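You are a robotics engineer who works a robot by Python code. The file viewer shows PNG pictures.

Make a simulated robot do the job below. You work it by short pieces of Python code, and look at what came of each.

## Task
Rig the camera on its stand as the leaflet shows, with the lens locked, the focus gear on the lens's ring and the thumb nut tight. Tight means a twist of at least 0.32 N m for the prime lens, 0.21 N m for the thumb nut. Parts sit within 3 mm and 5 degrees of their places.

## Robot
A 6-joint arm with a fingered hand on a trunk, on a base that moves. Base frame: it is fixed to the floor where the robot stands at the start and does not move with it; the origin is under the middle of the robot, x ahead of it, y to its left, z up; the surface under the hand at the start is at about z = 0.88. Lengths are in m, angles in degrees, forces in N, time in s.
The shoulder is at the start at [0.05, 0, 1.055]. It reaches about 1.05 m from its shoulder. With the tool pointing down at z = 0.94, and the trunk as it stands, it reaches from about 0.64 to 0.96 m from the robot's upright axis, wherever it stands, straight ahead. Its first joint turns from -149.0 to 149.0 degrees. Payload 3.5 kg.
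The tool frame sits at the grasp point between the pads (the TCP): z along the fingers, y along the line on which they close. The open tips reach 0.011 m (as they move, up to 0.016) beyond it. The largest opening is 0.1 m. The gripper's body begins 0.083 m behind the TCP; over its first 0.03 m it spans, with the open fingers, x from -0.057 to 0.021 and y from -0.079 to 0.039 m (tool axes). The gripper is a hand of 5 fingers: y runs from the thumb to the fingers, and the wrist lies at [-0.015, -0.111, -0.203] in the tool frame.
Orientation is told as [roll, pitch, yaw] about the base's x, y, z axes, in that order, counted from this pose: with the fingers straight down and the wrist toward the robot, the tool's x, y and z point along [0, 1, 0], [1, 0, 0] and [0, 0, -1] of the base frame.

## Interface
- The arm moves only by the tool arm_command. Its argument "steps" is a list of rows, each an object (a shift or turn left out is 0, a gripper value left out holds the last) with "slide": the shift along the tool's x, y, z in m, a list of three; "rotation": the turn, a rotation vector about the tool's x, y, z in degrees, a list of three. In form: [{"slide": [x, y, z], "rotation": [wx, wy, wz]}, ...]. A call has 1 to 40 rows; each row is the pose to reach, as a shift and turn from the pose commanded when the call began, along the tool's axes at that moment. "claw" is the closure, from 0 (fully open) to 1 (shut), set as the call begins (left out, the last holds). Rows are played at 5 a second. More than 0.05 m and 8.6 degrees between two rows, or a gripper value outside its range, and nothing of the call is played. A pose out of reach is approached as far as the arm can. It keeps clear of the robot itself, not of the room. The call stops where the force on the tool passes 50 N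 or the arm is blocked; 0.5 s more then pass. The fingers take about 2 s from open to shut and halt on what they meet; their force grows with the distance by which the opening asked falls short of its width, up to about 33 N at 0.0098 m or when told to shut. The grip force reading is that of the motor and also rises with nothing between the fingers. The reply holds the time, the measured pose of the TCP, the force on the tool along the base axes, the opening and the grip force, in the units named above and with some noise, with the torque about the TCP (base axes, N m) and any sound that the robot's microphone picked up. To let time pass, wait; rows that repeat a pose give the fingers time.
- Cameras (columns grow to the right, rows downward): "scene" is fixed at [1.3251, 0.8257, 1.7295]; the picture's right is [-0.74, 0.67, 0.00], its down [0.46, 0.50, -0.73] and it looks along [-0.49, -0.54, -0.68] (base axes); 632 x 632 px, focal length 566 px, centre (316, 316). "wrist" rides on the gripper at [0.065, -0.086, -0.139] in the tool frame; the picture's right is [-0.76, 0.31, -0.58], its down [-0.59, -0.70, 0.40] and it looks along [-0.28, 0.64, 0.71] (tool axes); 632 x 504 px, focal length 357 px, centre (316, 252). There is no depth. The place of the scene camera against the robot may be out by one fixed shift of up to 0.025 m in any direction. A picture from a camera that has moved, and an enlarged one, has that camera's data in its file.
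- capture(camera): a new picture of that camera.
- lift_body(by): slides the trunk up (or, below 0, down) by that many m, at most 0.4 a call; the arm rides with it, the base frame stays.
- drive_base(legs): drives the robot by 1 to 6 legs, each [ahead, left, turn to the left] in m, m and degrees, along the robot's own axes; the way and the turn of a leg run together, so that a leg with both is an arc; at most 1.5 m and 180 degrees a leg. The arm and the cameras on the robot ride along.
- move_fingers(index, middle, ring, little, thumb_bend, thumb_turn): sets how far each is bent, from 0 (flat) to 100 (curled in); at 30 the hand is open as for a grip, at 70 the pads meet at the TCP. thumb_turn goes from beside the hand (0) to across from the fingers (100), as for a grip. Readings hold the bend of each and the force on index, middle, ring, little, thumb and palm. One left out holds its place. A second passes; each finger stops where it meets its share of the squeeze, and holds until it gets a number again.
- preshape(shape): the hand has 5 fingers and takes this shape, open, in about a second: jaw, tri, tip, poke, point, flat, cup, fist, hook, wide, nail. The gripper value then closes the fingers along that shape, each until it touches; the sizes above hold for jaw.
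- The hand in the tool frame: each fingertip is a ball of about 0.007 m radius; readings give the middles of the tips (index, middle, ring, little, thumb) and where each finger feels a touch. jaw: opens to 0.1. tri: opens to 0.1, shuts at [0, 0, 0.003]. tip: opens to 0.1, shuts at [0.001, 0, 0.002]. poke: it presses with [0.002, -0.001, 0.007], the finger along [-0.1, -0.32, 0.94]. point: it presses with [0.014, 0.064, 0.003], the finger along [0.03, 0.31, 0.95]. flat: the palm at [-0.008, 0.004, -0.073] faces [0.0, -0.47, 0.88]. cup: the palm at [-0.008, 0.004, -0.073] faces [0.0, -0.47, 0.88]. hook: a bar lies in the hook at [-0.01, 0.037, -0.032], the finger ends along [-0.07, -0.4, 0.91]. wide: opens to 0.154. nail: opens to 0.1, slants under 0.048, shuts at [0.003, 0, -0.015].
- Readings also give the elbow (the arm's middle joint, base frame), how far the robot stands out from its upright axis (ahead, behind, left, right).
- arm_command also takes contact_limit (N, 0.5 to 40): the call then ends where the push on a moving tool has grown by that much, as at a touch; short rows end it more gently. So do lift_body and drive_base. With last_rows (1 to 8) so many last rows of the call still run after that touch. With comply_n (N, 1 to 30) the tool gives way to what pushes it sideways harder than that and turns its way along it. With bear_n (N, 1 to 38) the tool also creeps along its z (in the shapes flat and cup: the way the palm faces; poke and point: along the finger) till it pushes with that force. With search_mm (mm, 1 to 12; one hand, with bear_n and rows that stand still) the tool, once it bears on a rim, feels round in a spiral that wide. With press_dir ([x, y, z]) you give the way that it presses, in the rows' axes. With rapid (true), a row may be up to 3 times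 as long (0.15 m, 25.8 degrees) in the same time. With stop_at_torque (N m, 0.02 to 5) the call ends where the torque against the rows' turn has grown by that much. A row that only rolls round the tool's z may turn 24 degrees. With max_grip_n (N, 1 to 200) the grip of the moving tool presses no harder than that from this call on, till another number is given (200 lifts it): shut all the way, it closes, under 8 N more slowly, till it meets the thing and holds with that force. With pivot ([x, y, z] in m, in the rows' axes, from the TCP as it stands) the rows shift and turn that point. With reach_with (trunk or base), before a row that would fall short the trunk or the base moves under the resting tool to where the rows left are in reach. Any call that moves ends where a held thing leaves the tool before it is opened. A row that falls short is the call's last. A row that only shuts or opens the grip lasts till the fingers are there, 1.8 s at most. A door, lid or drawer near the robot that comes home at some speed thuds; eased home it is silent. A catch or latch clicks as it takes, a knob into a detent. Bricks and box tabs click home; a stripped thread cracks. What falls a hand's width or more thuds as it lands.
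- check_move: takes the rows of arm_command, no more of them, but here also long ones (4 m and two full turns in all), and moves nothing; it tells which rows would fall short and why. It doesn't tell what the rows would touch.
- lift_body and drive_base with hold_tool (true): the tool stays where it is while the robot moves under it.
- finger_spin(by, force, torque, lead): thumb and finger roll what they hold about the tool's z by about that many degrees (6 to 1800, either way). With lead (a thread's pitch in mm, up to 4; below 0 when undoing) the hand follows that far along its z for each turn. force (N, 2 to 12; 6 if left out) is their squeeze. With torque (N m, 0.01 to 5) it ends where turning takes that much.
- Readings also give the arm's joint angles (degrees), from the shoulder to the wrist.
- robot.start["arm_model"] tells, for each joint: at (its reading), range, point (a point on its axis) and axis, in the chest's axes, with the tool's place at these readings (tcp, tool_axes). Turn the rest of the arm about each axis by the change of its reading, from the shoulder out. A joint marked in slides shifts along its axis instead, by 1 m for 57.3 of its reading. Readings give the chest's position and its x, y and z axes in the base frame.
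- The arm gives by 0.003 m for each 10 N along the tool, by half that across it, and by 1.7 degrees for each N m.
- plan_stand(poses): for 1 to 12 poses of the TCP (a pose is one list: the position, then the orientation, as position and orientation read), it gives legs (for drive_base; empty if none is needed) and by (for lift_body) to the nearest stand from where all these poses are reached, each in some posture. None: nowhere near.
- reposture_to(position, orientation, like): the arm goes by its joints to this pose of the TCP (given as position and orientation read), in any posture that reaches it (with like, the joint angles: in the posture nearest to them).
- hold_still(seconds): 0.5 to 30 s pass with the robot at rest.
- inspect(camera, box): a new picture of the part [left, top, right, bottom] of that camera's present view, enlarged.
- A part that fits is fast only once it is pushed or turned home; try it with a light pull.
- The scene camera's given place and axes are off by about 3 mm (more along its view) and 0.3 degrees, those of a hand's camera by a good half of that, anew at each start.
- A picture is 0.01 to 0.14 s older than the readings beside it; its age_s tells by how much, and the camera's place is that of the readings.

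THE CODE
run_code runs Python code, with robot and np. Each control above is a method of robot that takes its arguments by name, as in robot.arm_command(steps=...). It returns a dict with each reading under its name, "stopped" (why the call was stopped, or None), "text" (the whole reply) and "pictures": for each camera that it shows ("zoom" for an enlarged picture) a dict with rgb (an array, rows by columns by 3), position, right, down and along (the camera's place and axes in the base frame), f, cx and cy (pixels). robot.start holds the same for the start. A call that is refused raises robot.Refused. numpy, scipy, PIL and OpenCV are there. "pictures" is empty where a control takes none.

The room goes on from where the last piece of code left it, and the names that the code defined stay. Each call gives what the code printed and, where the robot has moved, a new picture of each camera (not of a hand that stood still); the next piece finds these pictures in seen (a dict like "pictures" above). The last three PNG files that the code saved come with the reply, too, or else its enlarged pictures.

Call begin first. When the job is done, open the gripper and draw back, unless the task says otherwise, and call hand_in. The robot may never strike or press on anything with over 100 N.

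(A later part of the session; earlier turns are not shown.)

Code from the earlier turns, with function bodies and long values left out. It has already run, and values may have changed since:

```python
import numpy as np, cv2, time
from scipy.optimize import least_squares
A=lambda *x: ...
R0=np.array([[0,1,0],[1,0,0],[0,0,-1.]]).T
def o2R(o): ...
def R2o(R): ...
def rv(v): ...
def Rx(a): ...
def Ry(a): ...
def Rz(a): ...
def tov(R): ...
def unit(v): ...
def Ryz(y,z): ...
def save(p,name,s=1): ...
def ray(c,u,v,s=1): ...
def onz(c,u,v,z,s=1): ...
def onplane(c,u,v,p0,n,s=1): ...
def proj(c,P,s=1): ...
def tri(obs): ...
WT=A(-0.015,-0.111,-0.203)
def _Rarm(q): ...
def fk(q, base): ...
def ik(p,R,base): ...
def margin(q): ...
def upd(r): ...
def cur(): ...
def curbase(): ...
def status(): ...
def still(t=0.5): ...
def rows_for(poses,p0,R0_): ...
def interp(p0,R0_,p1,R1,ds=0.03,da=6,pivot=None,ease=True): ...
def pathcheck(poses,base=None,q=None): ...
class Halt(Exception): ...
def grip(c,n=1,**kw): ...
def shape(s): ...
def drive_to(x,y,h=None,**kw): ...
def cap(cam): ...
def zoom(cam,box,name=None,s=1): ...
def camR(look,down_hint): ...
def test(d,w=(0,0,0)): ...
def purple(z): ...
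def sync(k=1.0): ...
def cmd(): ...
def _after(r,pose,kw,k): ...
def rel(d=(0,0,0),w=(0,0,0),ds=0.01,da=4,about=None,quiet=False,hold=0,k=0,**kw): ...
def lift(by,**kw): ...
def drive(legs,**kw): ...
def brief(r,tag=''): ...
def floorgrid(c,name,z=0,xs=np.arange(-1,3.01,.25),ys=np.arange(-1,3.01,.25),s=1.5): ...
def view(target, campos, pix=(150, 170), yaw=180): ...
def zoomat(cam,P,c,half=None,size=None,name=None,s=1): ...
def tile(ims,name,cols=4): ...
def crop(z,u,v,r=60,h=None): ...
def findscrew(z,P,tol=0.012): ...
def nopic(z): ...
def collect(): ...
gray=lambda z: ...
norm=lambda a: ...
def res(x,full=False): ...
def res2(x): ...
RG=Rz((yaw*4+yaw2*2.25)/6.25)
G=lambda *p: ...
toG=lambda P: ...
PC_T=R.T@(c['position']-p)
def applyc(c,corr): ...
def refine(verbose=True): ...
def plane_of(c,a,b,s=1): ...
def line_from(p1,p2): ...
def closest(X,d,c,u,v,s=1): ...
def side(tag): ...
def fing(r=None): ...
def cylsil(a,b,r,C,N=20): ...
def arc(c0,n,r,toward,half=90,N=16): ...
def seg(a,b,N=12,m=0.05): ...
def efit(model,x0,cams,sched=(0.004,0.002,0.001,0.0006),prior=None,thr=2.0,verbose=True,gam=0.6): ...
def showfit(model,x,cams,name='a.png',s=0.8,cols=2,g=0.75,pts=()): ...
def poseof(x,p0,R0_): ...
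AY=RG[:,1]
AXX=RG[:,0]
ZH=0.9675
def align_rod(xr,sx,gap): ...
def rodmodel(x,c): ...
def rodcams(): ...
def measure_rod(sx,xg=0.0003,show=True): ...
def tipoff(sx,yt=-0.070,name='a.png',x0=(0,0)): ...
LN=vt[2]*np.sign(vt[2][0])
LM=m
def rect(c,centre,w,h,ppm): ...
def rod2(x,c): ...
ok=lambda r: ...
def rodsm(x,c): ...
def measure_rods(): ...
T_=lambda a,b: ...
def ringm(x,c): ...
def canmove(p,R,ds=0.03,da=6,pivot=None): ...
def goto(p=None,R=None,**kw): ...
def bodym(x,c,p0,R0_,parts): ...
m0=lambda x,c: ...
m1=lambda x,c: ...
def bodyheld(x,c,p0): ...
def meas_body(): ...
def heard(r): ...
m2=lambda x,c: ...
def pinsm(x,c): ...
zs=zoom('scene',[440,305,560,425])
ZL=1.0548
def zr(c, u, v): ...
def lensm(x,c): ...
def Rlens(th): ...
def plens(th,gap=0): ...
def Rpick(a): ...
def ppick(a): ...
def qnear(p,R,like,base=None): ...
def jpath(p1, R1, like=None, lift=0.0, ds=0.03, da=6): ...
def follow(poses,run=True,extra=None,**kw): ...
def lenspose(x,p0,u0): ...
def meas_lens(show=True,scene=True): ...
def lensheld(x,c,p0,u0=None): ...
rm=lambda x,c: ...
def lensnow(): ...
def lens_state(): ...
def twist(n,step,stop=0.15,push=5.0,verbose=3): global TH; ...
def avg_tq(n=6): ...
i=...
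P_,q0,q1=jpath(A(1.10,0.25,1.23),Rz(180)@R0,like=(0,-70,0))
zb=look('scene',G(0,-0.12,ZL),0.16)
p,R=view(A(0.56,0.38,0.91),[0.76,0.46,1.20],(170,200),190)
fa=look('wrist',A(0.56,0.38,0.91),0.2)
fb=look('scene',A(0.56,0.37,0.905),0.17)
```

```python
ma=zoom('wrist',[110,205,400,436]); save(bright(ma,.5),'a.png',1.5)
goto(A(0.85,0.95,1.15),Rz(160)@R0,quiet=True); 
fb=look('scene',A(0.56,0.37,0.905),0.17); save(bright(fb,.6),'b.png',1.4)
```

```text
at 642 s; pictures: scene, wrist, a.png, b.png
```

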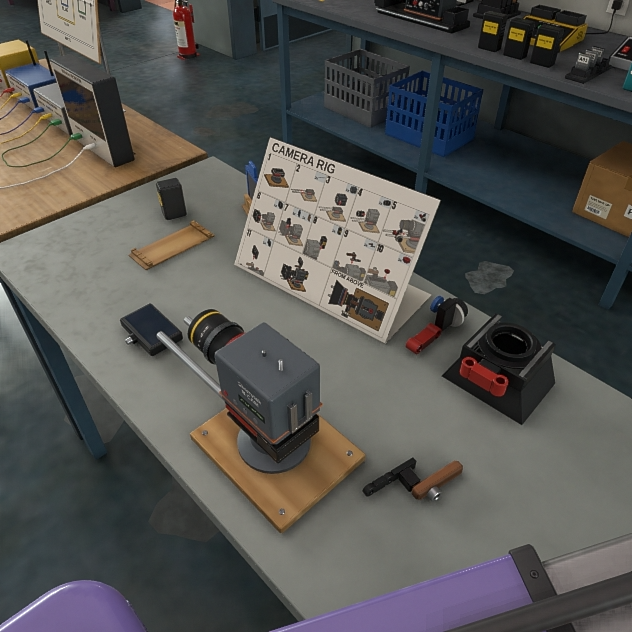

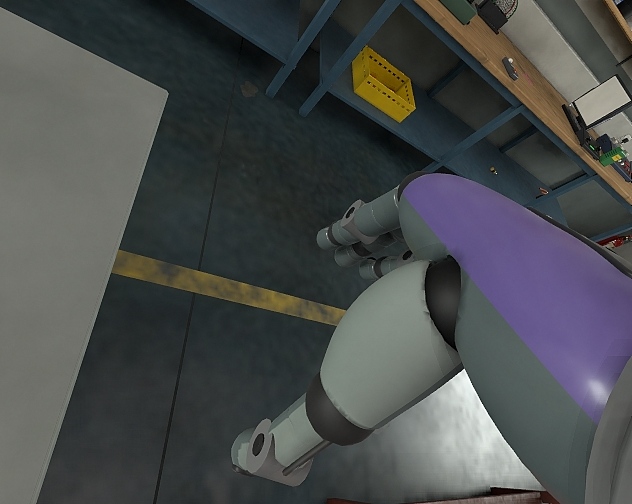

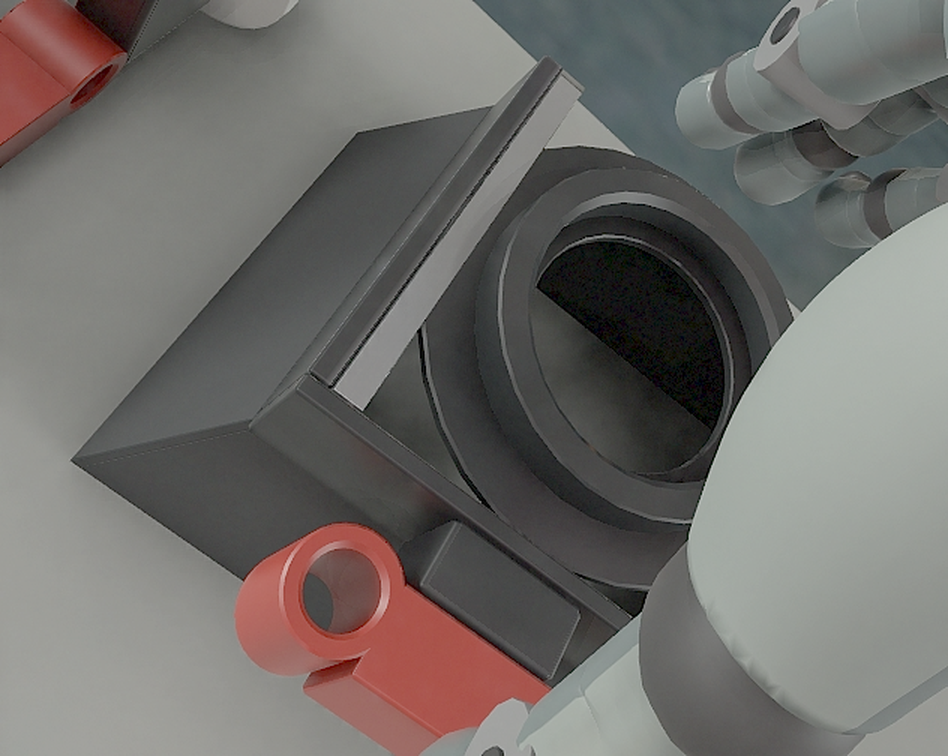

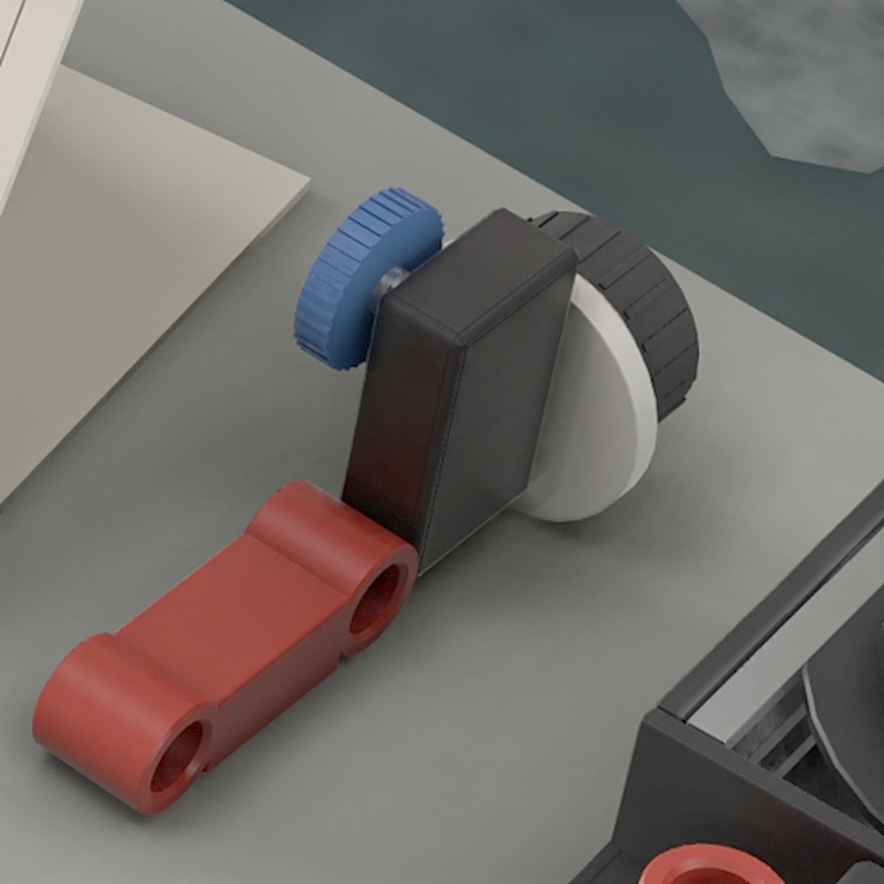

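```python
T_=lambda a,b: tri([(fa,*a,1.5),(fb,*b,1.4)])
K=dict(h1=T_((100,685),(178,757)),h2=T_((357,496),(381,598)),btf=T_((468,314),(458,342)),btr=T_((594,225),(577,252)),btl=T_((394,243),(388,292)),btb=T_((527,163),(503,210)),bar1=T_((152,632),(217,703)),bar2=T_((220,420),(246,534)),bar3=T_((40,538),(114,636)),lf=T_((351,37),(311,178)))
ex=unit((K['h2'][0]-K['h1'][0])*A(1,1,0)); ex2=unit((K['btr'][0]-K['btf'][0])*A(1,1,0)); print(np.degrees(np.arctan2(ex[1],ex[0])),np.degrees(np.arctan2(ex2[1],ex2[0])))
RFF=Rz(np.degrees(np.arctan2(ex[1],ex[0]))); OFF=(K['h1'][0]+K['h2'][0])/2+RFF@A(0,0.013,0); print(OFF)
for k,(X,e) in K.items(): print(k,X,RFF.T@(X-OFF),e)
def ffdisc(x,c):
    C=c['position']; o=OFF+RFF@A(0.0795,x[0],x[1]); 
    return [arc(o,RFF[:,0],x[2],RFF@A(0,-1,0),50,20),arc(OFF+RFF@A(0.111,x[0],x[1]),RFF[:,0],x[3],RFF@A(0,-0.5,1),45,16)]
xd=efit(ffdisc,[-0.003,0.018,0.03,0.0235],[fa,fb],sched=(0.005,0.003,0.002,0.001),prior=[.002,.005,.002,.002]); print(xd); showfit(ffdisc,xd,[fa,fb],g=.6)
M_=lambda a,b: tri([(ma,*a,1.5),(zs,*b,1.5)])
KM=dict(hole=M_((346,588),(238,453)),c1=M_((73,460),(10,561)),s1=M_((301,378),(183,317)),s2=M_((547,57),(440,65)),s3=M_((250,427),(158,412)),r1=M_((366,409),(243,341)))
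for k,v in KM.items(): print(k,v)
```

```text
-178.13865077010095 -176.95457892774928
[0.6179 0.3681 0.8878]
h1 [0.6489 0.3821 0.8887] [-0.0314 -0.013   0.0009] [0.06, 0.06]
h2 [0.586  0.38   0.8869] [ 0.0314 -0.013  -0.0009] [0.31, 0.31]
btf [0.5763 0.3794 0.9475] [ 0.0412 -0.0127  0.0597] [0.49, 0.49]
btr [0.5375 0.3773 0.9455] [ 0.08   -0.0119  0.0577] [0.51, 0.51]
btl [0.5759 0.3618 0.9478] [0.0422 0.0049 0.06  ] [0.06, 0.06]
btb [0.5355 0.3587 0.9426] [0.0826 0.0067 0.0548] [0.42, 0.42]
bar1 [0.6381 0.3813 0.8951] [-0.0206 -0.0126  0.0073] [0.0, 0.0]
bar2 [0.5965 0.354  0.8921] [0.0218 0.0133 0.0044] [0.01, 0.01]
bar3 [0.6381 0.3561 0.894 ] [-0.0198  0.0126  0.0062] [0.09, 0.09]
lf [0.4866 0.2834 0.8733] [ 0.134   0.0804 -0.0145] [0.39, 0.39]
efit: 59/72 pts, inliers 40, median 0.13 mm
[-0.0044  0.0184  0.03    0.0223]
hole (array([0.6764, 0.5077, 0.9726]), [0.04, 0.04])
c1 (array([0.6621, 0.4509, 0.8763]), [0.23, 0.23])
s1 (array([0.6507, 0.4737, 0.9719]), [0.36, 0.36])
s2 (array([0.539 , 0.4646, 0.9746]), [0.44, 0.44])
s3 (array([0.653 , 0.4746, 0.9423]), [0.19, 0.19])
r1 (array([0.6469, 0.4879, 0.9726]), [0.7, 0.7])
at 642 s; pictures: a.png
```

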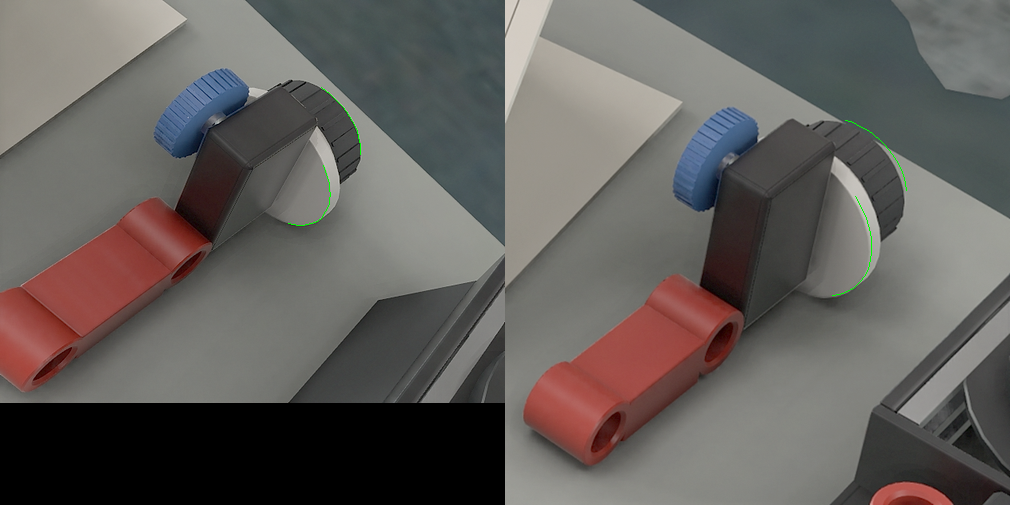

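```python
for zz in (0.891,0.892,0.893):
    a=onz(fb,178,757,zz,1.4); b=onz(fb,381,598,zz,1.4); a2=onz(fa,100,685,zz,1.5); b2=onz(fa,357,496,zz,1.5); print(zz,a,b,np.linalg.norm(a-b),a2,b2,np.linalg.norm(a2-b2))
def ffm(x,c,p0,R0_):
    p,R=poseof(x,p0,R0_); B=lambda *q:p+R@A(*q); L=[]; Cl=R.T@(c['position']-p); sy=np.sign(Cl[1])
    for sx in(-1,1):
        L+=[circle(B(sx*0.03,sy*0.013,0),R[:,1],0.0083,24)]+[cylsil(B(sx*0.03,-0.012,0),B(sx*0.03,0.012,0),0.012,c['position'],8)[k] for k in (0,1) if sx<0]
    return L
a=onz(fb,178,757,0.892,1.4); b=onz(fb,381,598,0.892,1.4); ex=unit(b-a); RFF=Rz(np.degrees(np.arctan2(ex[1],ex[0]))); OFF=(a+b)/2+RFF@A(0,0.013,0); print(OFF,np.degrees(np.arctan2(ex[1],ex[0])))
pl=lambda u,v,y: RFF.T@(onplane(fb,u,v,OFF+RFF@A(0,y,0),RFF[:,1],1.4)-OFF)
print('block',pl(458,342,-0.012),pl(577,252,-0.012),pl(419,574,-0.012),pl(528,489,-0.012),pl(388,292,0.006),'bar',pl(217,703,-0.013),pl(207,770,-0.013))
xd=efit(ffdisc,[-0.003,0.018,0.03,0.0235],[fb],sched=(0.003,0.002,0.001),prior=[.001,.005,.0005,.001]); print(xd)
sc_=cap('scene'); print('leaflet corners',onplane(sc_,439.5,200.5,LM,LN),onplane(sc_,385.5,342.5,LM,LN),onplane(sc_,270,138,LM,LN),onplane(sc_,235,264.5,LM,LN),onz(fb,311,178,0.881,1.4))
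print('mb',onz(zs,10,561,0.880,1.5),onz(zs,647,947,0.880,1.5),onz(zs,913,617,0.880,1.5))
draw(bright(fb,.6),'a.png',ffdisc(xd,fb)+ffm(np.zeros(6),fb,OFF,RFF)+boxl(OFF,RFF,(0.041,-0.012,-0.012),(0.079,0.007,0.06))+[circle(OFF+RFF@A(0.0515,y,0.055),RFF[:,1],0.0145) for y in(0.009,0.017)],s=1.2)
```

```text
0.891 [0.6508 0.3833 0.891 ] [0.5899 0.382  0.891 ] 0.06090362390992114 [0.6496 0.3827 0.891 ] [0.588  0.3813 0.891 ] 0.061617929392812444
0.892 [0.6516 0.3838 0.892 ] [0.5908 0.3826 0.892 ] 0.06082906778469187 [0.65   0.3829 0.892 ] [0.5886 0.3815 0.892 ] 0.06142118161388963
0.893 [0.6524 0.3844 0.893 ] [0.5917 0.3831 0.893 ] 0.0607545116594628 [0.6503 0.3832 0.893 ] [0.5891 0.3818 0.893 ] 0.061224433834967035
[0.6215 0.3702 0.892 ] -178.81154373879053
block [ 0.0408 -0.012   0.0592] [ 0.0773 -0.012   0.0592] [ 0.0444 -0.012  -0.0038] [ 0.0789 -0.012  -0.0039] [0.0434 0.006  0.0583] bar [-0.0204 -0.013   0.0074] [-0.0197 -0.013  -0.0113]
efit: 32/36 pts, inliers 29, median 0.05 mm
[-0.0029  0.0167  0.0298  0.0213]
leaflet corners [0.5373 0.2957 1.1433] [0.6833 0.323  0.886 ] [ 0.6105 -0.117   1.1433] [ 0.7569 -0.0897  0.8852] [0.4945 0.288  0.881 ]
mb [0.6652 0.4524 0.88  ] [0.6491 0.6204 0.88  ] [0.5187 0.609  0.88  ]
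at 642 s; pictures: a.png
```

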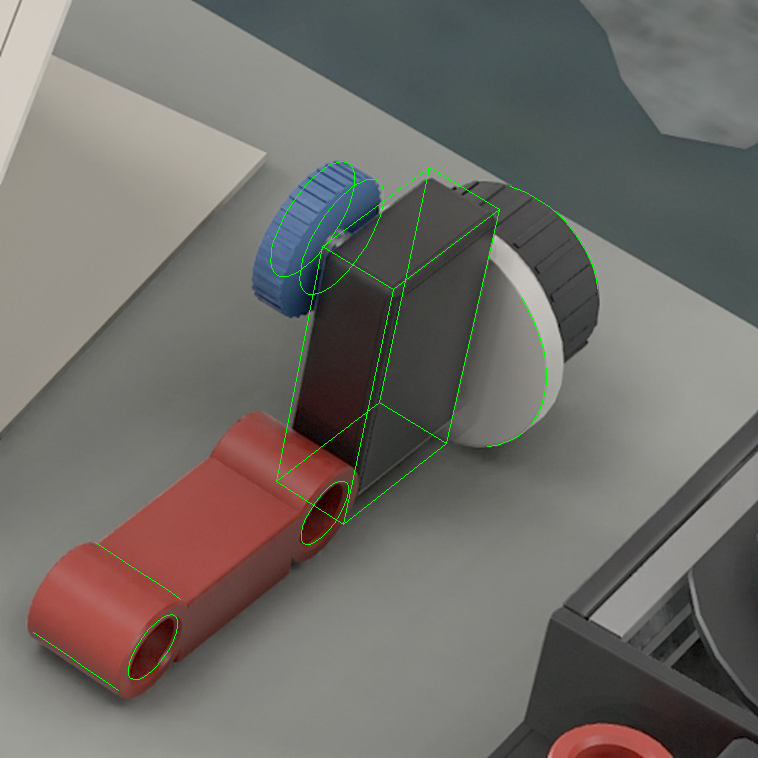

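```python
FFB=lambda *q: OFF+RFF@A(*q)
RF_T=RFF.T@(Rx(-10)@Rz(181.2)@R0)     # tool axes in the part frame
Rk=RFF@RF_T; gpt=FFB(0.076,-0.0028,0.026); pk=gpt-Rk@A(0,0,0.003); print(pk,R2o(Rk),Rk@WT+pk, Rk@PC_T+pk, (Rk@PC_T+pk-LM)@LN)
shape('tri'); grip(0.08)
goto(A(0.75,0.60,1.15),Rz(180)@R0,quiet=True); drive_to(1.43,0.65)
goto(pk+A(0,0.02,0.16),Rk,quiet=True); goto(pk+A(0,0,0.075),Rk,ds=0.015); still(); status()
c=cap('wrist'); p,R=cur()
zz=zoom('wrist',[100,200,420,455]); draw(bright(zz,.6),'a.png',ffm(np.zeros(6),zz,OFF,RFF)+boxl(OFF,RFF,(0.041,-0.012,-0.005),(0.079,0.007,0.06))+[circle(FFB(0.111,-0.003,0.017),RFF[:,0],0.022)],s=1.3)
```

```text
[0.5455 0.3719 0.921 ] [   9.9979   -0.2084 -178.8182] [0.6561 0.4242 1.1179] [0.6343 0.3325 1.0654] 0.04933599554334518
grip t=643.6 p=[0.8504, 0.9515, 1.1504] o=[0.0, 0.3, 160.3] F=[-0.2, 0.07, 0.11] T=[0.07, 0.0, 0.0] w=0.0906 g=0.2 
  ff [0.0, 0.0, 0.0, 0.0, 0.1, 0.1]
drive t=649.0 p=[0.7121, 0.5879, 1.15] o=[0.3, 0.1, -180.0] F=[-0.1, 0.6, 0.1] T=[-0.02, 0.03, 0.0] w=0.0904 g=0.1 
  base [  1.4309   0.6479 179.2      1.2103]
goto t=654.3 p=[0.5459, 0.3717, 0.996] o=[9.7, -0.3, -178.9] F=[1.2, -0.9, 0.4] T=[-0.02, 0.01, -0.01] w=0.0904 g=0.1 
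q [-17.8, 88.8, 0.0, 15.8, -2.7, -50.4, 20.3] base [  1.431    0.6479 179.2      1.2103] ff [0.0, 0.0, 0.1, 0.0, 0.0, 0.0] bend [33.0, 33.0, 94.0, 96.0, 35.0, 98.0] tri
at 655 s; pictures: scene, wrist, a.png
```

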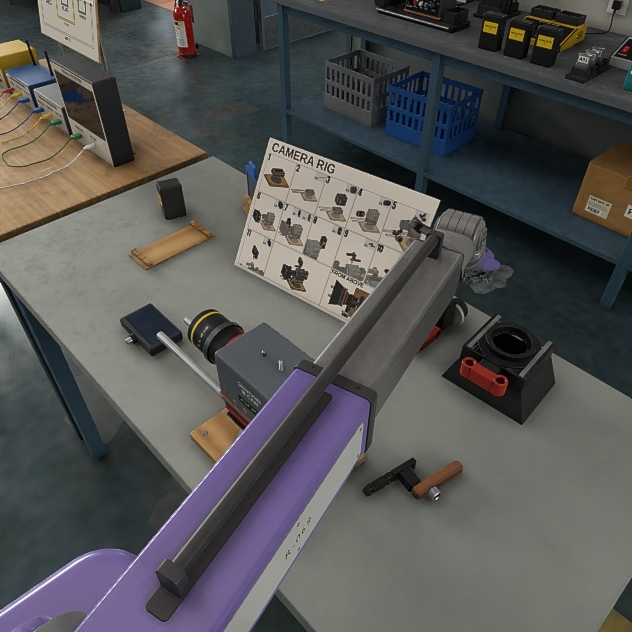

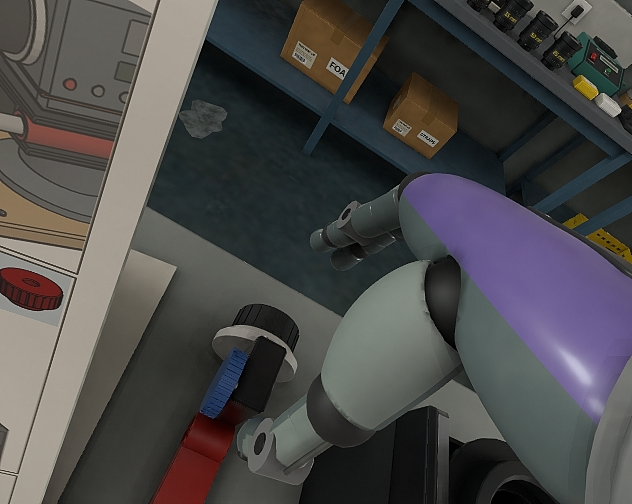

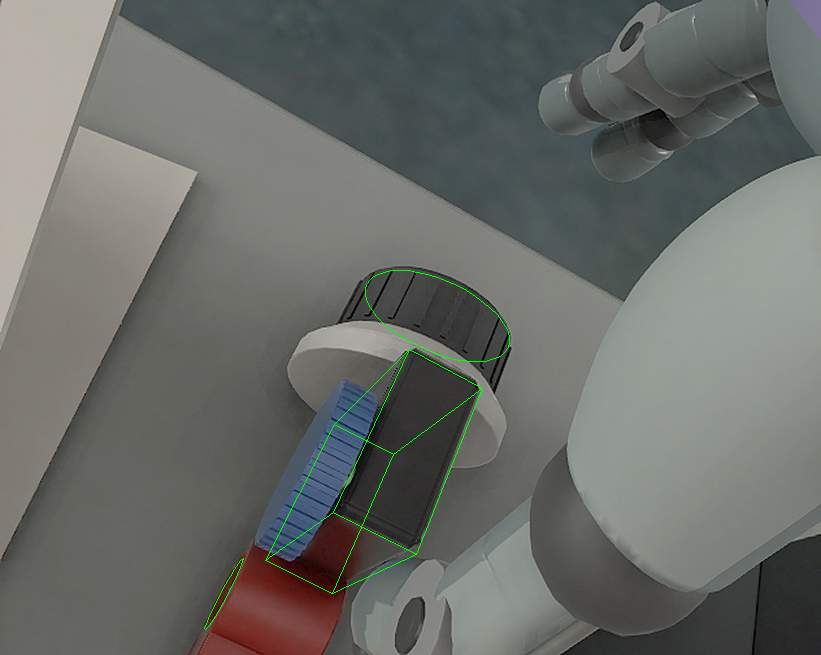

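```python
r=goto(pk,Rk,ds=0.01,contact_limit=3); assert not r['stopped']
r=grip(1.0,n=5,max_grip_n=6); fing()
r=grip(1.0,n=4,max_grip_n=22); fing()
c0=cap('wrist'); rel((0,0,0.012),ds=0.003); brief(still(1.5)); c1=cap('wrist')
```

```text
goto t=658.3 p=[0.5463, 0.3717, 0.9221] o=[9.7, -0.3, -178.9] F=[1.1, 0.2, 0.1] T=[0.02, 0.02, 0.03] w=0.0904 g=0.1 
grip t=660.6 p=[0.5461, 0.3716, 0.9218] o=[9.7, -0.2, -178.9] F=[-0.77, 0.03, 0.33] T=[0.03, -0.09, 0.03] w=0.0648 g=6.3 touch: [[0.0087, 0.0347, -0.0051], [-0.0084, 0.0348, 0.0035], -, -, [-0.0003, -0.0354, 0.003]]
  ff [4.5, 2.0, 0.0, 0.0, 5.9, 0.1]
  tips [[9.2, 39.3, 4.4], [-7.7, 40.1, 4.1], [-22.5, -19.9, -51.8], [-30.9, -17.8, -61.3], [0.2, -42.0, 3.4]]
grip t=661.6 p=[0.5459, 0.3718, 0.922] o=[9.8, 0.0, -178.9] F=[-0.64, 0.56, 0.8] T=[0.03, -0.22, -0.01] w=0.0612 g=21.9 touch: [[0.0088, 0.0354, -0.0031], [-0.0087, 0.0352, 0.0037], -, -, [0.0004, -0.0376, 0.0047]]
  ff [14.0, 9.5, 0.1, 0.0, 22.7, 0.0]
  tips [[9.5, 37.7, 4.0], [-7.6, 38.7, 4.1], [-22.6, -18.3, -55.2], [-31.3, -17.0, -63.3], [0.3, -41.5, 3.1]]
rel t=662.9 p=[0.5461, 0.3706, 0.9341] o=[10.0, -0.1, -178.4] F=[0.0, 0.1, -3.9] T=[0.0, 0.08, 0.02] w=0.061 g=22.0 touch: [[0.0084, 0.034, -0.001], [-0.0077, 0.0353, 0.0049], -, -, [-0.0003, -0.0368, 0.0038]]
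 t=664.4 p=[0.5464, 0.3711, 0.9346] o=[10.0, 0.0, -178.4] F=[0.0, -0.21, -3.49] T=[0.01, 0.09, -0.04] w=0.061 g=21.9 touch: [[0.0078, 0.0342, -0.0012], [-0.0091, 0.0348, 0.0046], -, -, [0.0003, -0.0374, 0.0044]]
at 664 s; pictures: scene, wrist
```

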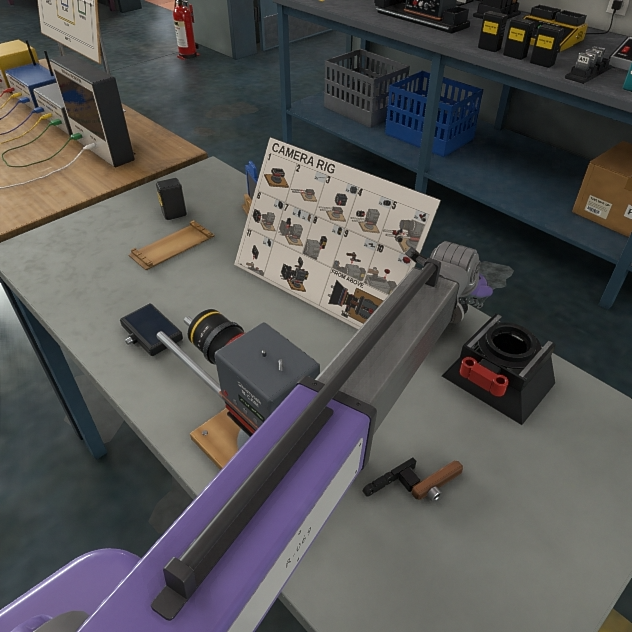

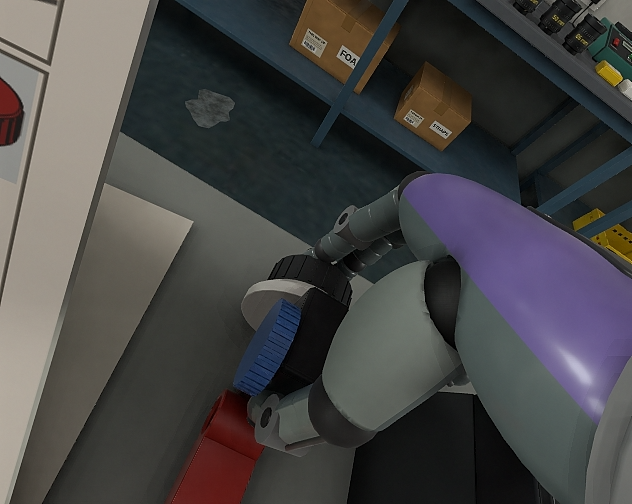

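```python
gT=Rk.T@(OFF-pk)   # part origin in tool frame
Rff=RG@RF_T
pff=lambda y: G(0,y,ZH-0.0013)-Rff@gT
for b in [(1.47,-0.45),(1.47,-0.52),(1.44,-0.45)]:
    print(b,[qnear(pff(y)+A(0,0,dz),Rff,(-30,-100,120),A(*b,180,1.21))[[0,1,3,4,5,6]].round() for y,dz in((-0.34,0.04),(-0.34,0),(-0.2,0))])
goto(pk+A(0,0.02,0.16),Rk,ds=0.015,quiet=True); goto(A(0.76,0.46,1.22),Rk,ds=0.025,quiet=True)
drive([[-0.15,0,0]]); drive_to(1.60,-0.05)
```

```text
(1.47, -0.45) [array([  44.,   92.,    8.,  -34., -111.,  131.]), array([  44.,   88.,    8.,  -34., -108.,  133.]), array([  52.,   89.,   14.,  -36., -103.,  126.])]
(1.47, -0.52) [array([  48.,   92.,   10.,  -35., -108.,  127.]), array([  48.,   88.,   10.,  -35., -105.,  129.]), array([  55.,   89.,   17.,  -36., -102.,  123.])]
(1.44, -0.45) [array([  46.,   92.,    6.,  -35., -110.,  129.]), array([  46.,   88.,    6.,  -34., -106.,  131.]), array([  54.,   89.,   13.,  -36., -102.,  125.])]
drive t=671.8 p=[0.9109, 0.4575, 1.2188] o=[10.0, -0.1, -178.8] F=[-0.1, 0.1, -2.8] T=[0.01, 0.09, 0.0] w=0.0604 g=22.2 touch: [[0.0077, 0.034, -0.0012], [-0.0088, 0.0344, 0.0044], -, -, [0.0003, -0.0371, 0.0037]]
  base [  1.582    0.6446 179.5      1.2108]
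drive t=675.7 p=[0.9312, -0.2439, 1.221] o=[10.1, -0.2, -178.5] F=[-0.4, 0.1, -3.9] T=[0.01, 0.06, 0.03] w=0.0604 g=22.1 touch: [[0.0079, 0.0353, -0.0008], [-0.0088, 0.0346, 0.0045], -, -, [-0.0002, -0.037, 0.0043]]
  base [  1.5988  -0.0515 179.7      1.2108]
at 676 s; pictures: scene, wrist
```

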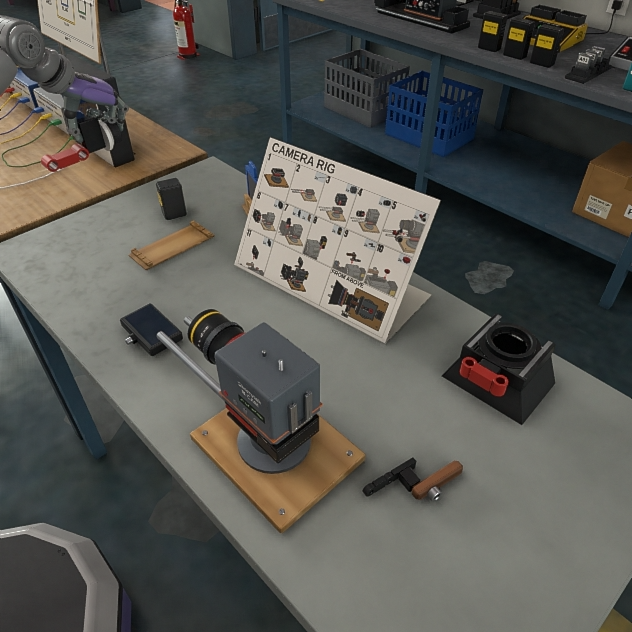

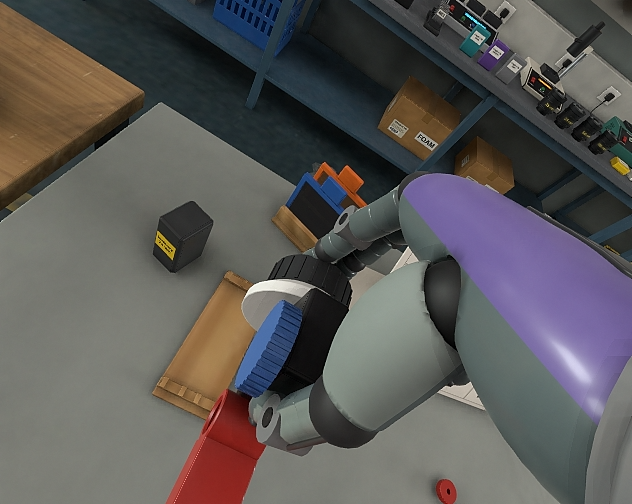

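```python
goto(A(0.97,-0.10,1.08),Rz(-50)@Rk,da=5,quiet=True)
drive_to(1.58,-0.50,hold_tool=True); drive_to(1.50,-0.52,hold_tool=True)
goto(A(1.02,-0.02,1.05),Rz(-115)@Rk,da=5,quiet=True)
goto(pff(-0.345)+A(0,0,0.03),Rff,da=5,quiet=True); goto(pff(-0.345),Rff,ds=0.01); still(); status()
p,R=cur(); po=p+R@gT; Ro=R@RF_T.T
ca=look('wrist',po+Ro@A(0.02,0.02,0.01),0.19); cb=look('scene',po+Ro@A(0.03,0.02,0.01),0.19)
def ffh(x,c,p0,R0_):
    p,R=poseof(x,p0,R0_); B=lambda *q:p+R@A(*q); L=[]; C=c['position']
    for sx in(-1,1): L+=[circle(B(sx*0.03,0.013,0),R[:,1],r,24) for r in (0.0093,)]
    L+=[seg(B(-0.02,0.0128,0.0072),B(0.02,0.0128,0.0072),10),seg(B(-0.02,-0.0128,0.0072),B(0.02,-0.0128,0.0072),10)]
    L+=[arc(B(-0.03,-0.0125,0),R[:,1],0.012,R@A(-0.4,0,1),60,10)]
    return L
showfit(lambda x,c: ffh(x,c,po,Ro),np.zeros(6),[ca,cb],s=1,g=.6)
```

```text
drive t=679.7 p=[0.9679, -0.0999, 1.0802] o=[9.7, -0.3, 131.3] F=[0.1, -0.2, -3.7] T=[0.06, 0.02, -0.01] w=0.0601 g=21.9 touch: [[0.008, 0.0356, -0.0009], [-0.009, 0.035, 0.0045], -, -, [0.0011, -0.0356, 0.0047]] | cut short: leg 1
  base [  1.5989  -0.0513 179.7      1.2108]
drive t=680.3 p=[0.9676, -0.1001, 1.0803] o=[9.7, -0.3, 131.3] F=[-0.4, -0.8, -3.0] T=[0.06, 0.01, -0.03] w=0.0603 g=22.1 touch: [[0.0098, 0.0354, -0.0012], [-0.0095, 0.036, 0.0055], -, -, [-0.0013, -0.0357, 0.004]] | cut short: leg 1
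  base [  1.5975  -0.0567 179.6      1.2113]
Traceback (most recent call last):
  File "code105", line 4, in <module>
    goto(pff(-0.345)+A(0,0,0.03),Rff,da=5,quiet=True); goto(pff(-0.345),Rff,ds=0.01); still(); status()
    ~~~~^^^^^^^^^^^^^^^^^^^^^^^^^^^^^^^^^^^^^^^^^^^^^
Halt: check_move: row 5, 6, 7, 8, 9, 10, 11 (row 5: joint 5 at its end (1 is at the shoulder); short by 0.008 m and 7.0 degrees; no clear posture reaches the last pose from here; it does with the base 0.0 m ahead and 0.45 to the left; it does with the tool turned by [21.0, 21.0, 4.0] degrees about the base axes; with reach_with the robot looks for a place from which the rows are in reach)
at 684 s; pictures: scene, wrist
```

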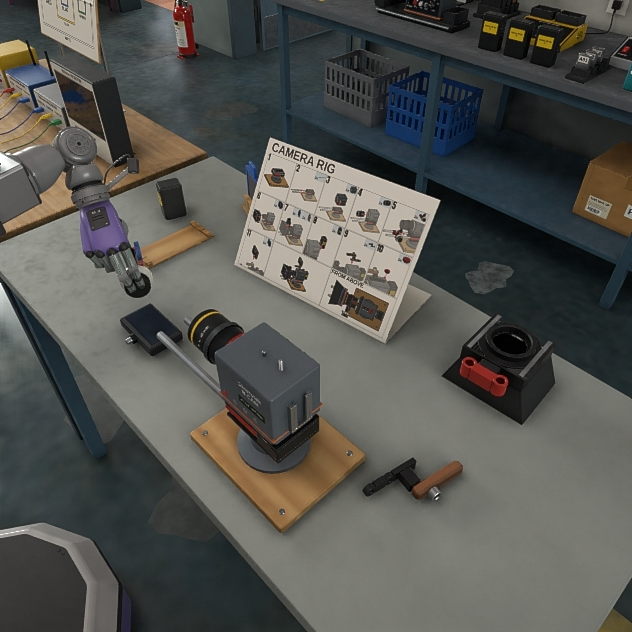

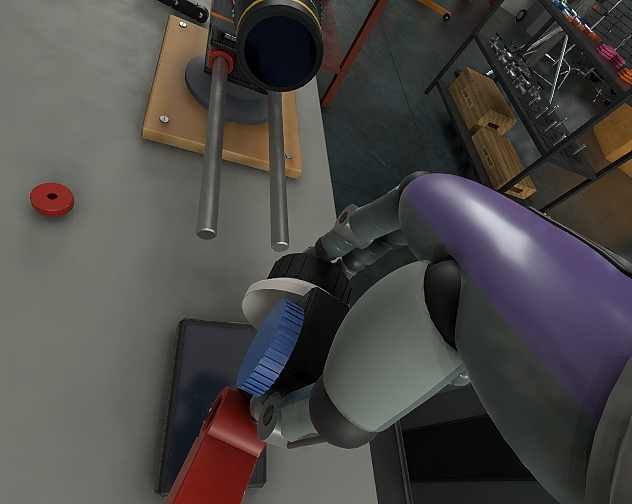

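```python
status(); r=drive_to(1.56,-0.50,hold_tool=True); status()
assert curbase()[1]<-0.45
r=drive_to(1.50,-0.52,hold_tool=True); status()
goto(pff(-0.345)+A(0,0,0.03),Rff,da=5,quiet=True); goto(pff(-0.345),Rff,ds=0.01); still(); status()
p,R=cur(); po=p+R@gT; Ro=R@RF_T.T
ca=look('wrist',po+Ro@A(0.02,0.02,0.01),0.19); cb=look('scene',po+Ro@A(0.03,0.02,0.01),0.19)
def ffh(x,c,p0,R0_):
    p,R=poseof(x,p0,R0_); B=lambda *q:p+R@A(*q); L=[]; C=c['position']
    for sx in(-1,1): L+=[circle(B(sx*0.03,0.013,0),R[:,1],r,24) for r in (0.0093,)]
    L+=[seg(B(-0.02,0.0128,0.0072),B(0.02,0.0128,0.0072),10),seg(B(-0.02,-0.0128,0.0072),B(0.02,-0.0128,0.0072),10)]
    L+=[arc(B(-0.03,-0.0125,0),R[:,1],0.012,R@A(-0.4,0,1),60,10)]
    return L
showfit(lambda x,c: ffh(x,c,po,Ro),np.zeros(6),[ca,cb],s=1,g=.6)
```

```text
q [-9.6, 93.9, 0.0, 3.2, -37.0, -105.3, 120.0] base [  1.5975  -0.0567 179.6      1.2113] ff [13.6, 10.7, 0.0, 0.1, 24.4, 0.1] bend [45.0, 43.0, 100.0, 100.0, 46.0, 99.0] tri
drive t=693.7 p=[1.0197, -0.0227, 1.0492] o=[9.9, -0.1, 66.6] F=[0.2, -0.2, -4.0] T=[0.03, -0.05, -0.02] w=0.0604 g=22.2 touch: [[0.0095, 0.0356, -0.001], [-0.0084, 0.036, 0.0045], -, -, [-0.0002, -0.0354, 0.004]]
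  base [  1.5629  -0.4996 179.9      1.2103]
q [35.7, 93.5, 0.0, 7.3, -34.8, -77.6, 83.9] base [  1.5629  -0.4996 179.9      1.2103] ff [13.6, 10.8, 0.1, 0.0, 24.4, 0.0] bend [45.0, 43.0, 100.0, 100.0, 46.0, 99.0] tri
drive t=695.7 p=[1.021, -0.0232, 1.0499] o=[9.9, 0.0, 66.6] F=[0.2, -0.4, -3.6] T=[0.09, -0.03, 0.0] w=0.0604 g=21.7 touch: [[0.0096, 0.0353, -0.0011], [-0.0091, 0.0357, 0.0049], -, -, [-0.0004, -0.037, 0.0044]]
  base [  1.5047  -0.5171 180.       1.2103]
q [41.0, 93.7, 0.0, 5.2, -33.4, -74.7, 79.2] base [  1.5047  -0.5171 180.       1.2103] ff [13.6, 10.8, 0.0, 0.1, 24.5, 0.1] bend [45.0, 43.0, 100.0, 100.0, 46.0, 99.0] tri
goto t=701.2 p=[1.0883, 0.0204, 0.9971] o=[9.9, 0.0, 1.5] F=[-0.3, -0.3, -3.9] T=[0.01, -0.03, -0.02] w=0.0604 g=21.9 touch: [[0.0094, 0.0359, -0.0008], [-0.0093, 0.0358, 0.005], -, -, [0.0006, -0.0362, 0.0039]]
q [45.7, 88.6, 0.0, 11.4, -34.0, -106.7, 131.2] base [  1.5048  -0.5171 180.       1.2103] ff [13.6, 10.7, 0.0, 0.0, 24.4, 0.0] bend [45.0, 43.0, 100.0, 100.0, 46.0, 99.0] tri
at 702 s; pictures: scene, wrist, a.png
```

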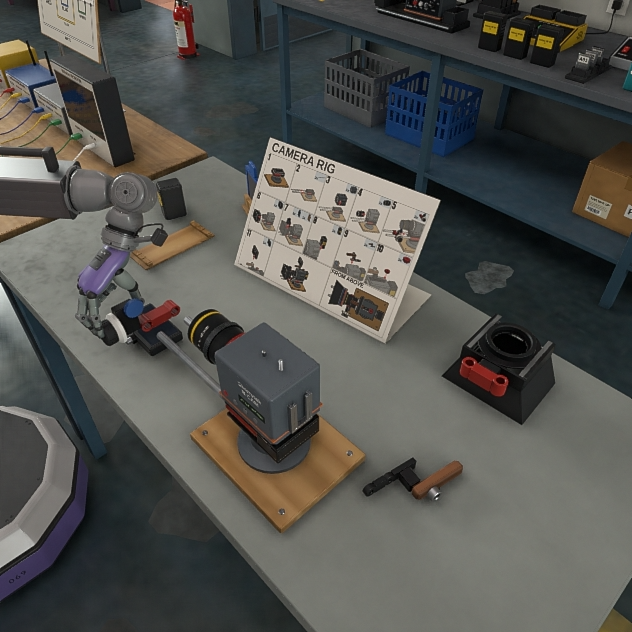

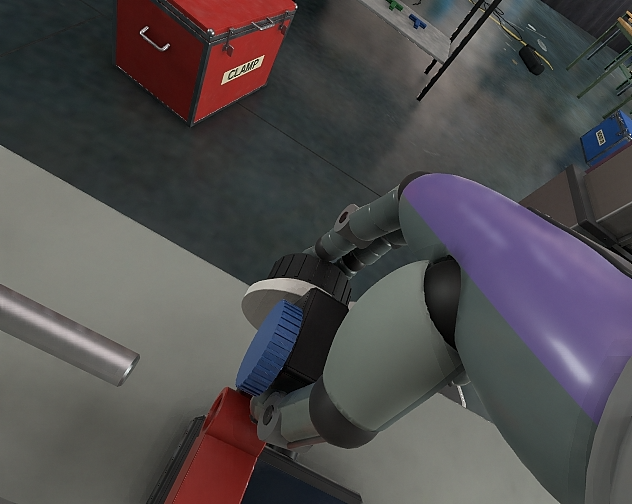

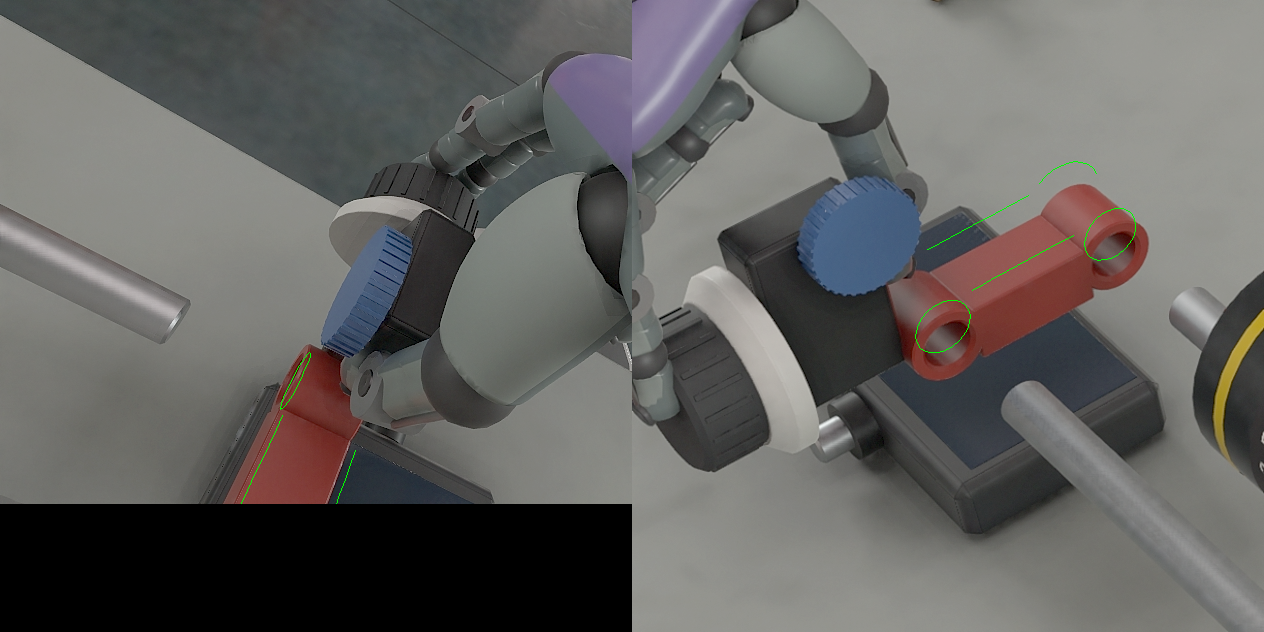

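```python
ca=zoom('wrist',[150,245,474,503]); cb=look('scene',po+Ro@A(0.035,0.01,0.005),0.17)
def ffh(x,c,p0,R0_,g=None):
    p,R=poseof(x,p0,R0_); B=lambda *q:p+R@A(*q); L=[]; C=c['position']; Y=R[:,1]; g=x[6:] if g is None else g
    gx,gy,gz,gr,dy,dz,hl=g
    for sx in((-1,1) if c['cam']=='scene' else (1,)):
        L+=[circle(B(sx*0.03,hl,0),Y,0.0095,24),arc(B(sx*0.03,hl-0.0004,0),Y,0.0118,R@A(sx*0.3,0,-1),60,12)]
    L+=[seg(B(-0.019,hl-0.0003,-0.0108),B(0.019,hl-0.0003,-0.0108),12),seg(B(-0.018,-hl+0.0003,0.0072),B(0.005,-hl+0.0003,0.0072),8)]
    L+=[arc(B(gx,gy,gz),Y,gr,R@A(0,0,-1),110,24)]
    if c['cam']=='scene':
        L+=[arc(B(-0.03,-hl+0.0004,0),Y,0.0118,R@A(-0.2,0,1),55,10),cylsil(B(-0.03,-0.011,0),B(-0.03,0.011,0),0.012,C,8)[0],cylsil(B(0.03,0,0),B(0.03,0.011,0),0.012,C,6)[1]]
        L+=[arc(B(0.0795,dy,dz),R[:,0],0.0298,R@A(0,0.7,0.7),55,16)]
    else:
        L+=[arc(B(0.0795,dy,dz),R[:,0],0.0298,R@A(0,1,-0.2),45,16)]
    return L
tile([bright(ca,.6)['rgb'],bright(cb,.6)['rgb']],'a.png',2)
```

```text
at 702 s; pictures: a.png
```

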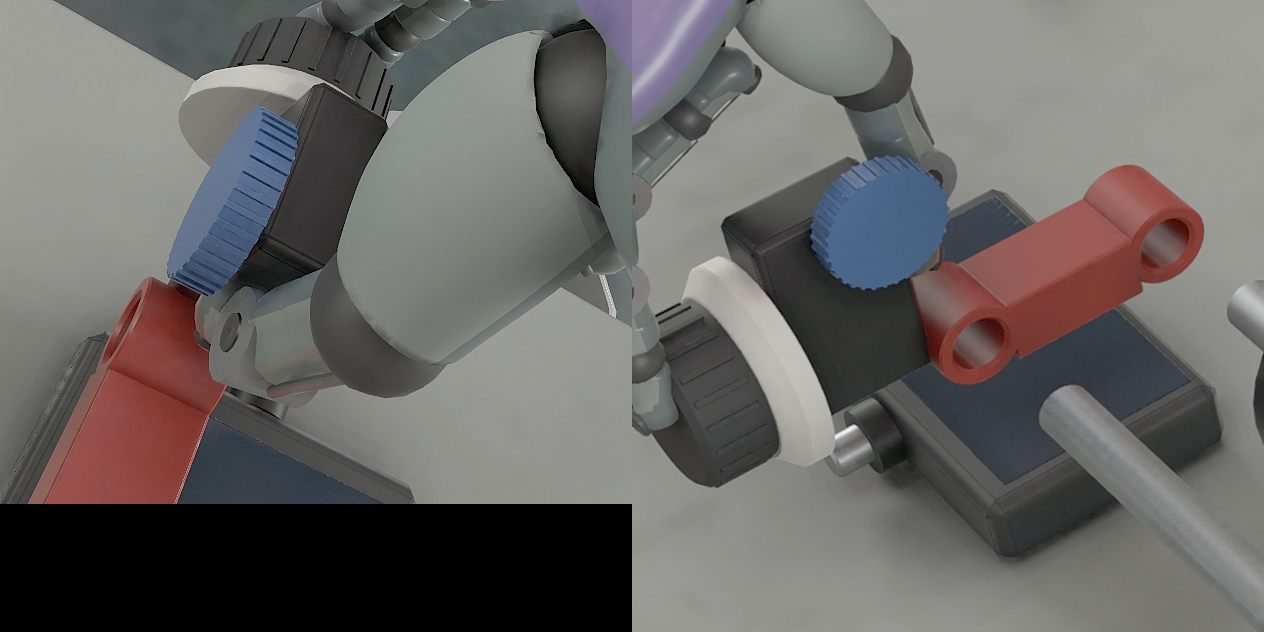

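```python
def pnp(pts,p0,R0_,prior=(.01,.01,.01,.2,.2,.2)):
    # pts: (local xyz, cam, u, v[, scale])
    def f(x):
        p,R=poseof(x,p0,R0_); out=[]
        for q in pts:
            c=q[1]; s=q[4] if len(q)>4 else 1; P=p+R@A(q[0]); out+=list((proj(c,P)-A(q[2],q[3])/s)/c['f']*((P-c['position'])@c['along'])/0.0004)
        return np.r_[out,x/A(prior)]
    s=least_squares(f,np.zeros(6),x_scale=A(prior)); print('pnp res mm',(s.fun[:-6]*0.4).round(1)); return poseof(s.x,p0,R0_)
for nm,a,b in [('hole',(125,323),(348,342)),('gear',(214,192),(249,232)),('bar',(108,371),(379,308)),('blk',(321,86),(128,252))]:
    X,e=tri([(ca,*a),(cb,*b)]); print(nm,Ro.T@(X-po),e)
p1,R1=pnp([((0.03,0.013,0),ca,125,323),((0.03,0.013,0),cb,348,342),((-0.03,0.013,0),cb,534,243),((0.0205,0.0128,0.0072),ca,108,371),((0.0205,0.0128,0.0072),cb,379,308),((-0.0205,0.0128,0.0072),cb,499,245),((-0.0205,-0.0128,0.0072),cb,453,198),((0.0205,-0.0128,0.0072),ca,209,413),((0.0205,-0.0128,0.0072),cb,332,263)],po,Ro)
print(toG(p1),tov(R1@RG.T)); 
for nm,a,b in [('gear',(214,192),(249,232)),('blk',(321,86),(128,252))]:
    X,e=tri([(ca,*a),(cb,*b)]); print(nm,R1.T@(X-p1))
gx=R1.T@(tri([(ca,214,192),(cb,249,232)])[0]-p1)
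m=lambda x,c: ffh(x,c,p1,R1)
xf=efit(m,np.r_[np.zeros(6),gx,0.017,-0.003,0.017,0.013],[ca,cb],sched=(0.002,0.0012,0.0006),prior=[.002,.002,.002,.05,.03,.03,.002,.002,.002,.002,.001,.001,.0005],thr=1.5)
p2,R2=poseof(xf,p1,R1); print(toG(p2),tov(R2@RG.T),xf[6:]); showfit(m,xf,[ca,cb],s=1,g=.6)
```

```text
hole [ 0.0311  0.0147 -0.0045] [0.57, 0.57]
gear [0.0479 0.0166 0.0481] [0.56, 0.56]
bar [0.0198 0.014  0.0003] [0.57, 0.57]
blk [0.0773 0.0069 0.054 ] [0.7, 0.7]
pnp res mm [-1.1  1.1  0.2  0.3  0.6  1.  -0.2 -0.7 -1.3 -0.2  1.1 -1.  -0.2  0.1 -0.3  0.5 -2.2 -0.2]
[ 0.0002 -0.3443  0.9612] [ 0.9364 -2.6046  0.3634]
gear [0.0501 0.0155 0.0524]
blk [0.0797 0.0057 0.0571]
efit: 219/255 pts, inliers 170, median 0.13 mm
[ 0.0002 -0.3448  0.9601] [ 0.6784 -0.7583  0.0216] [ 0.0473  0.0173  0.0563  0.0177 -0.0022  0.0212  0.0134]
at 702 s; pictures: a.png
```

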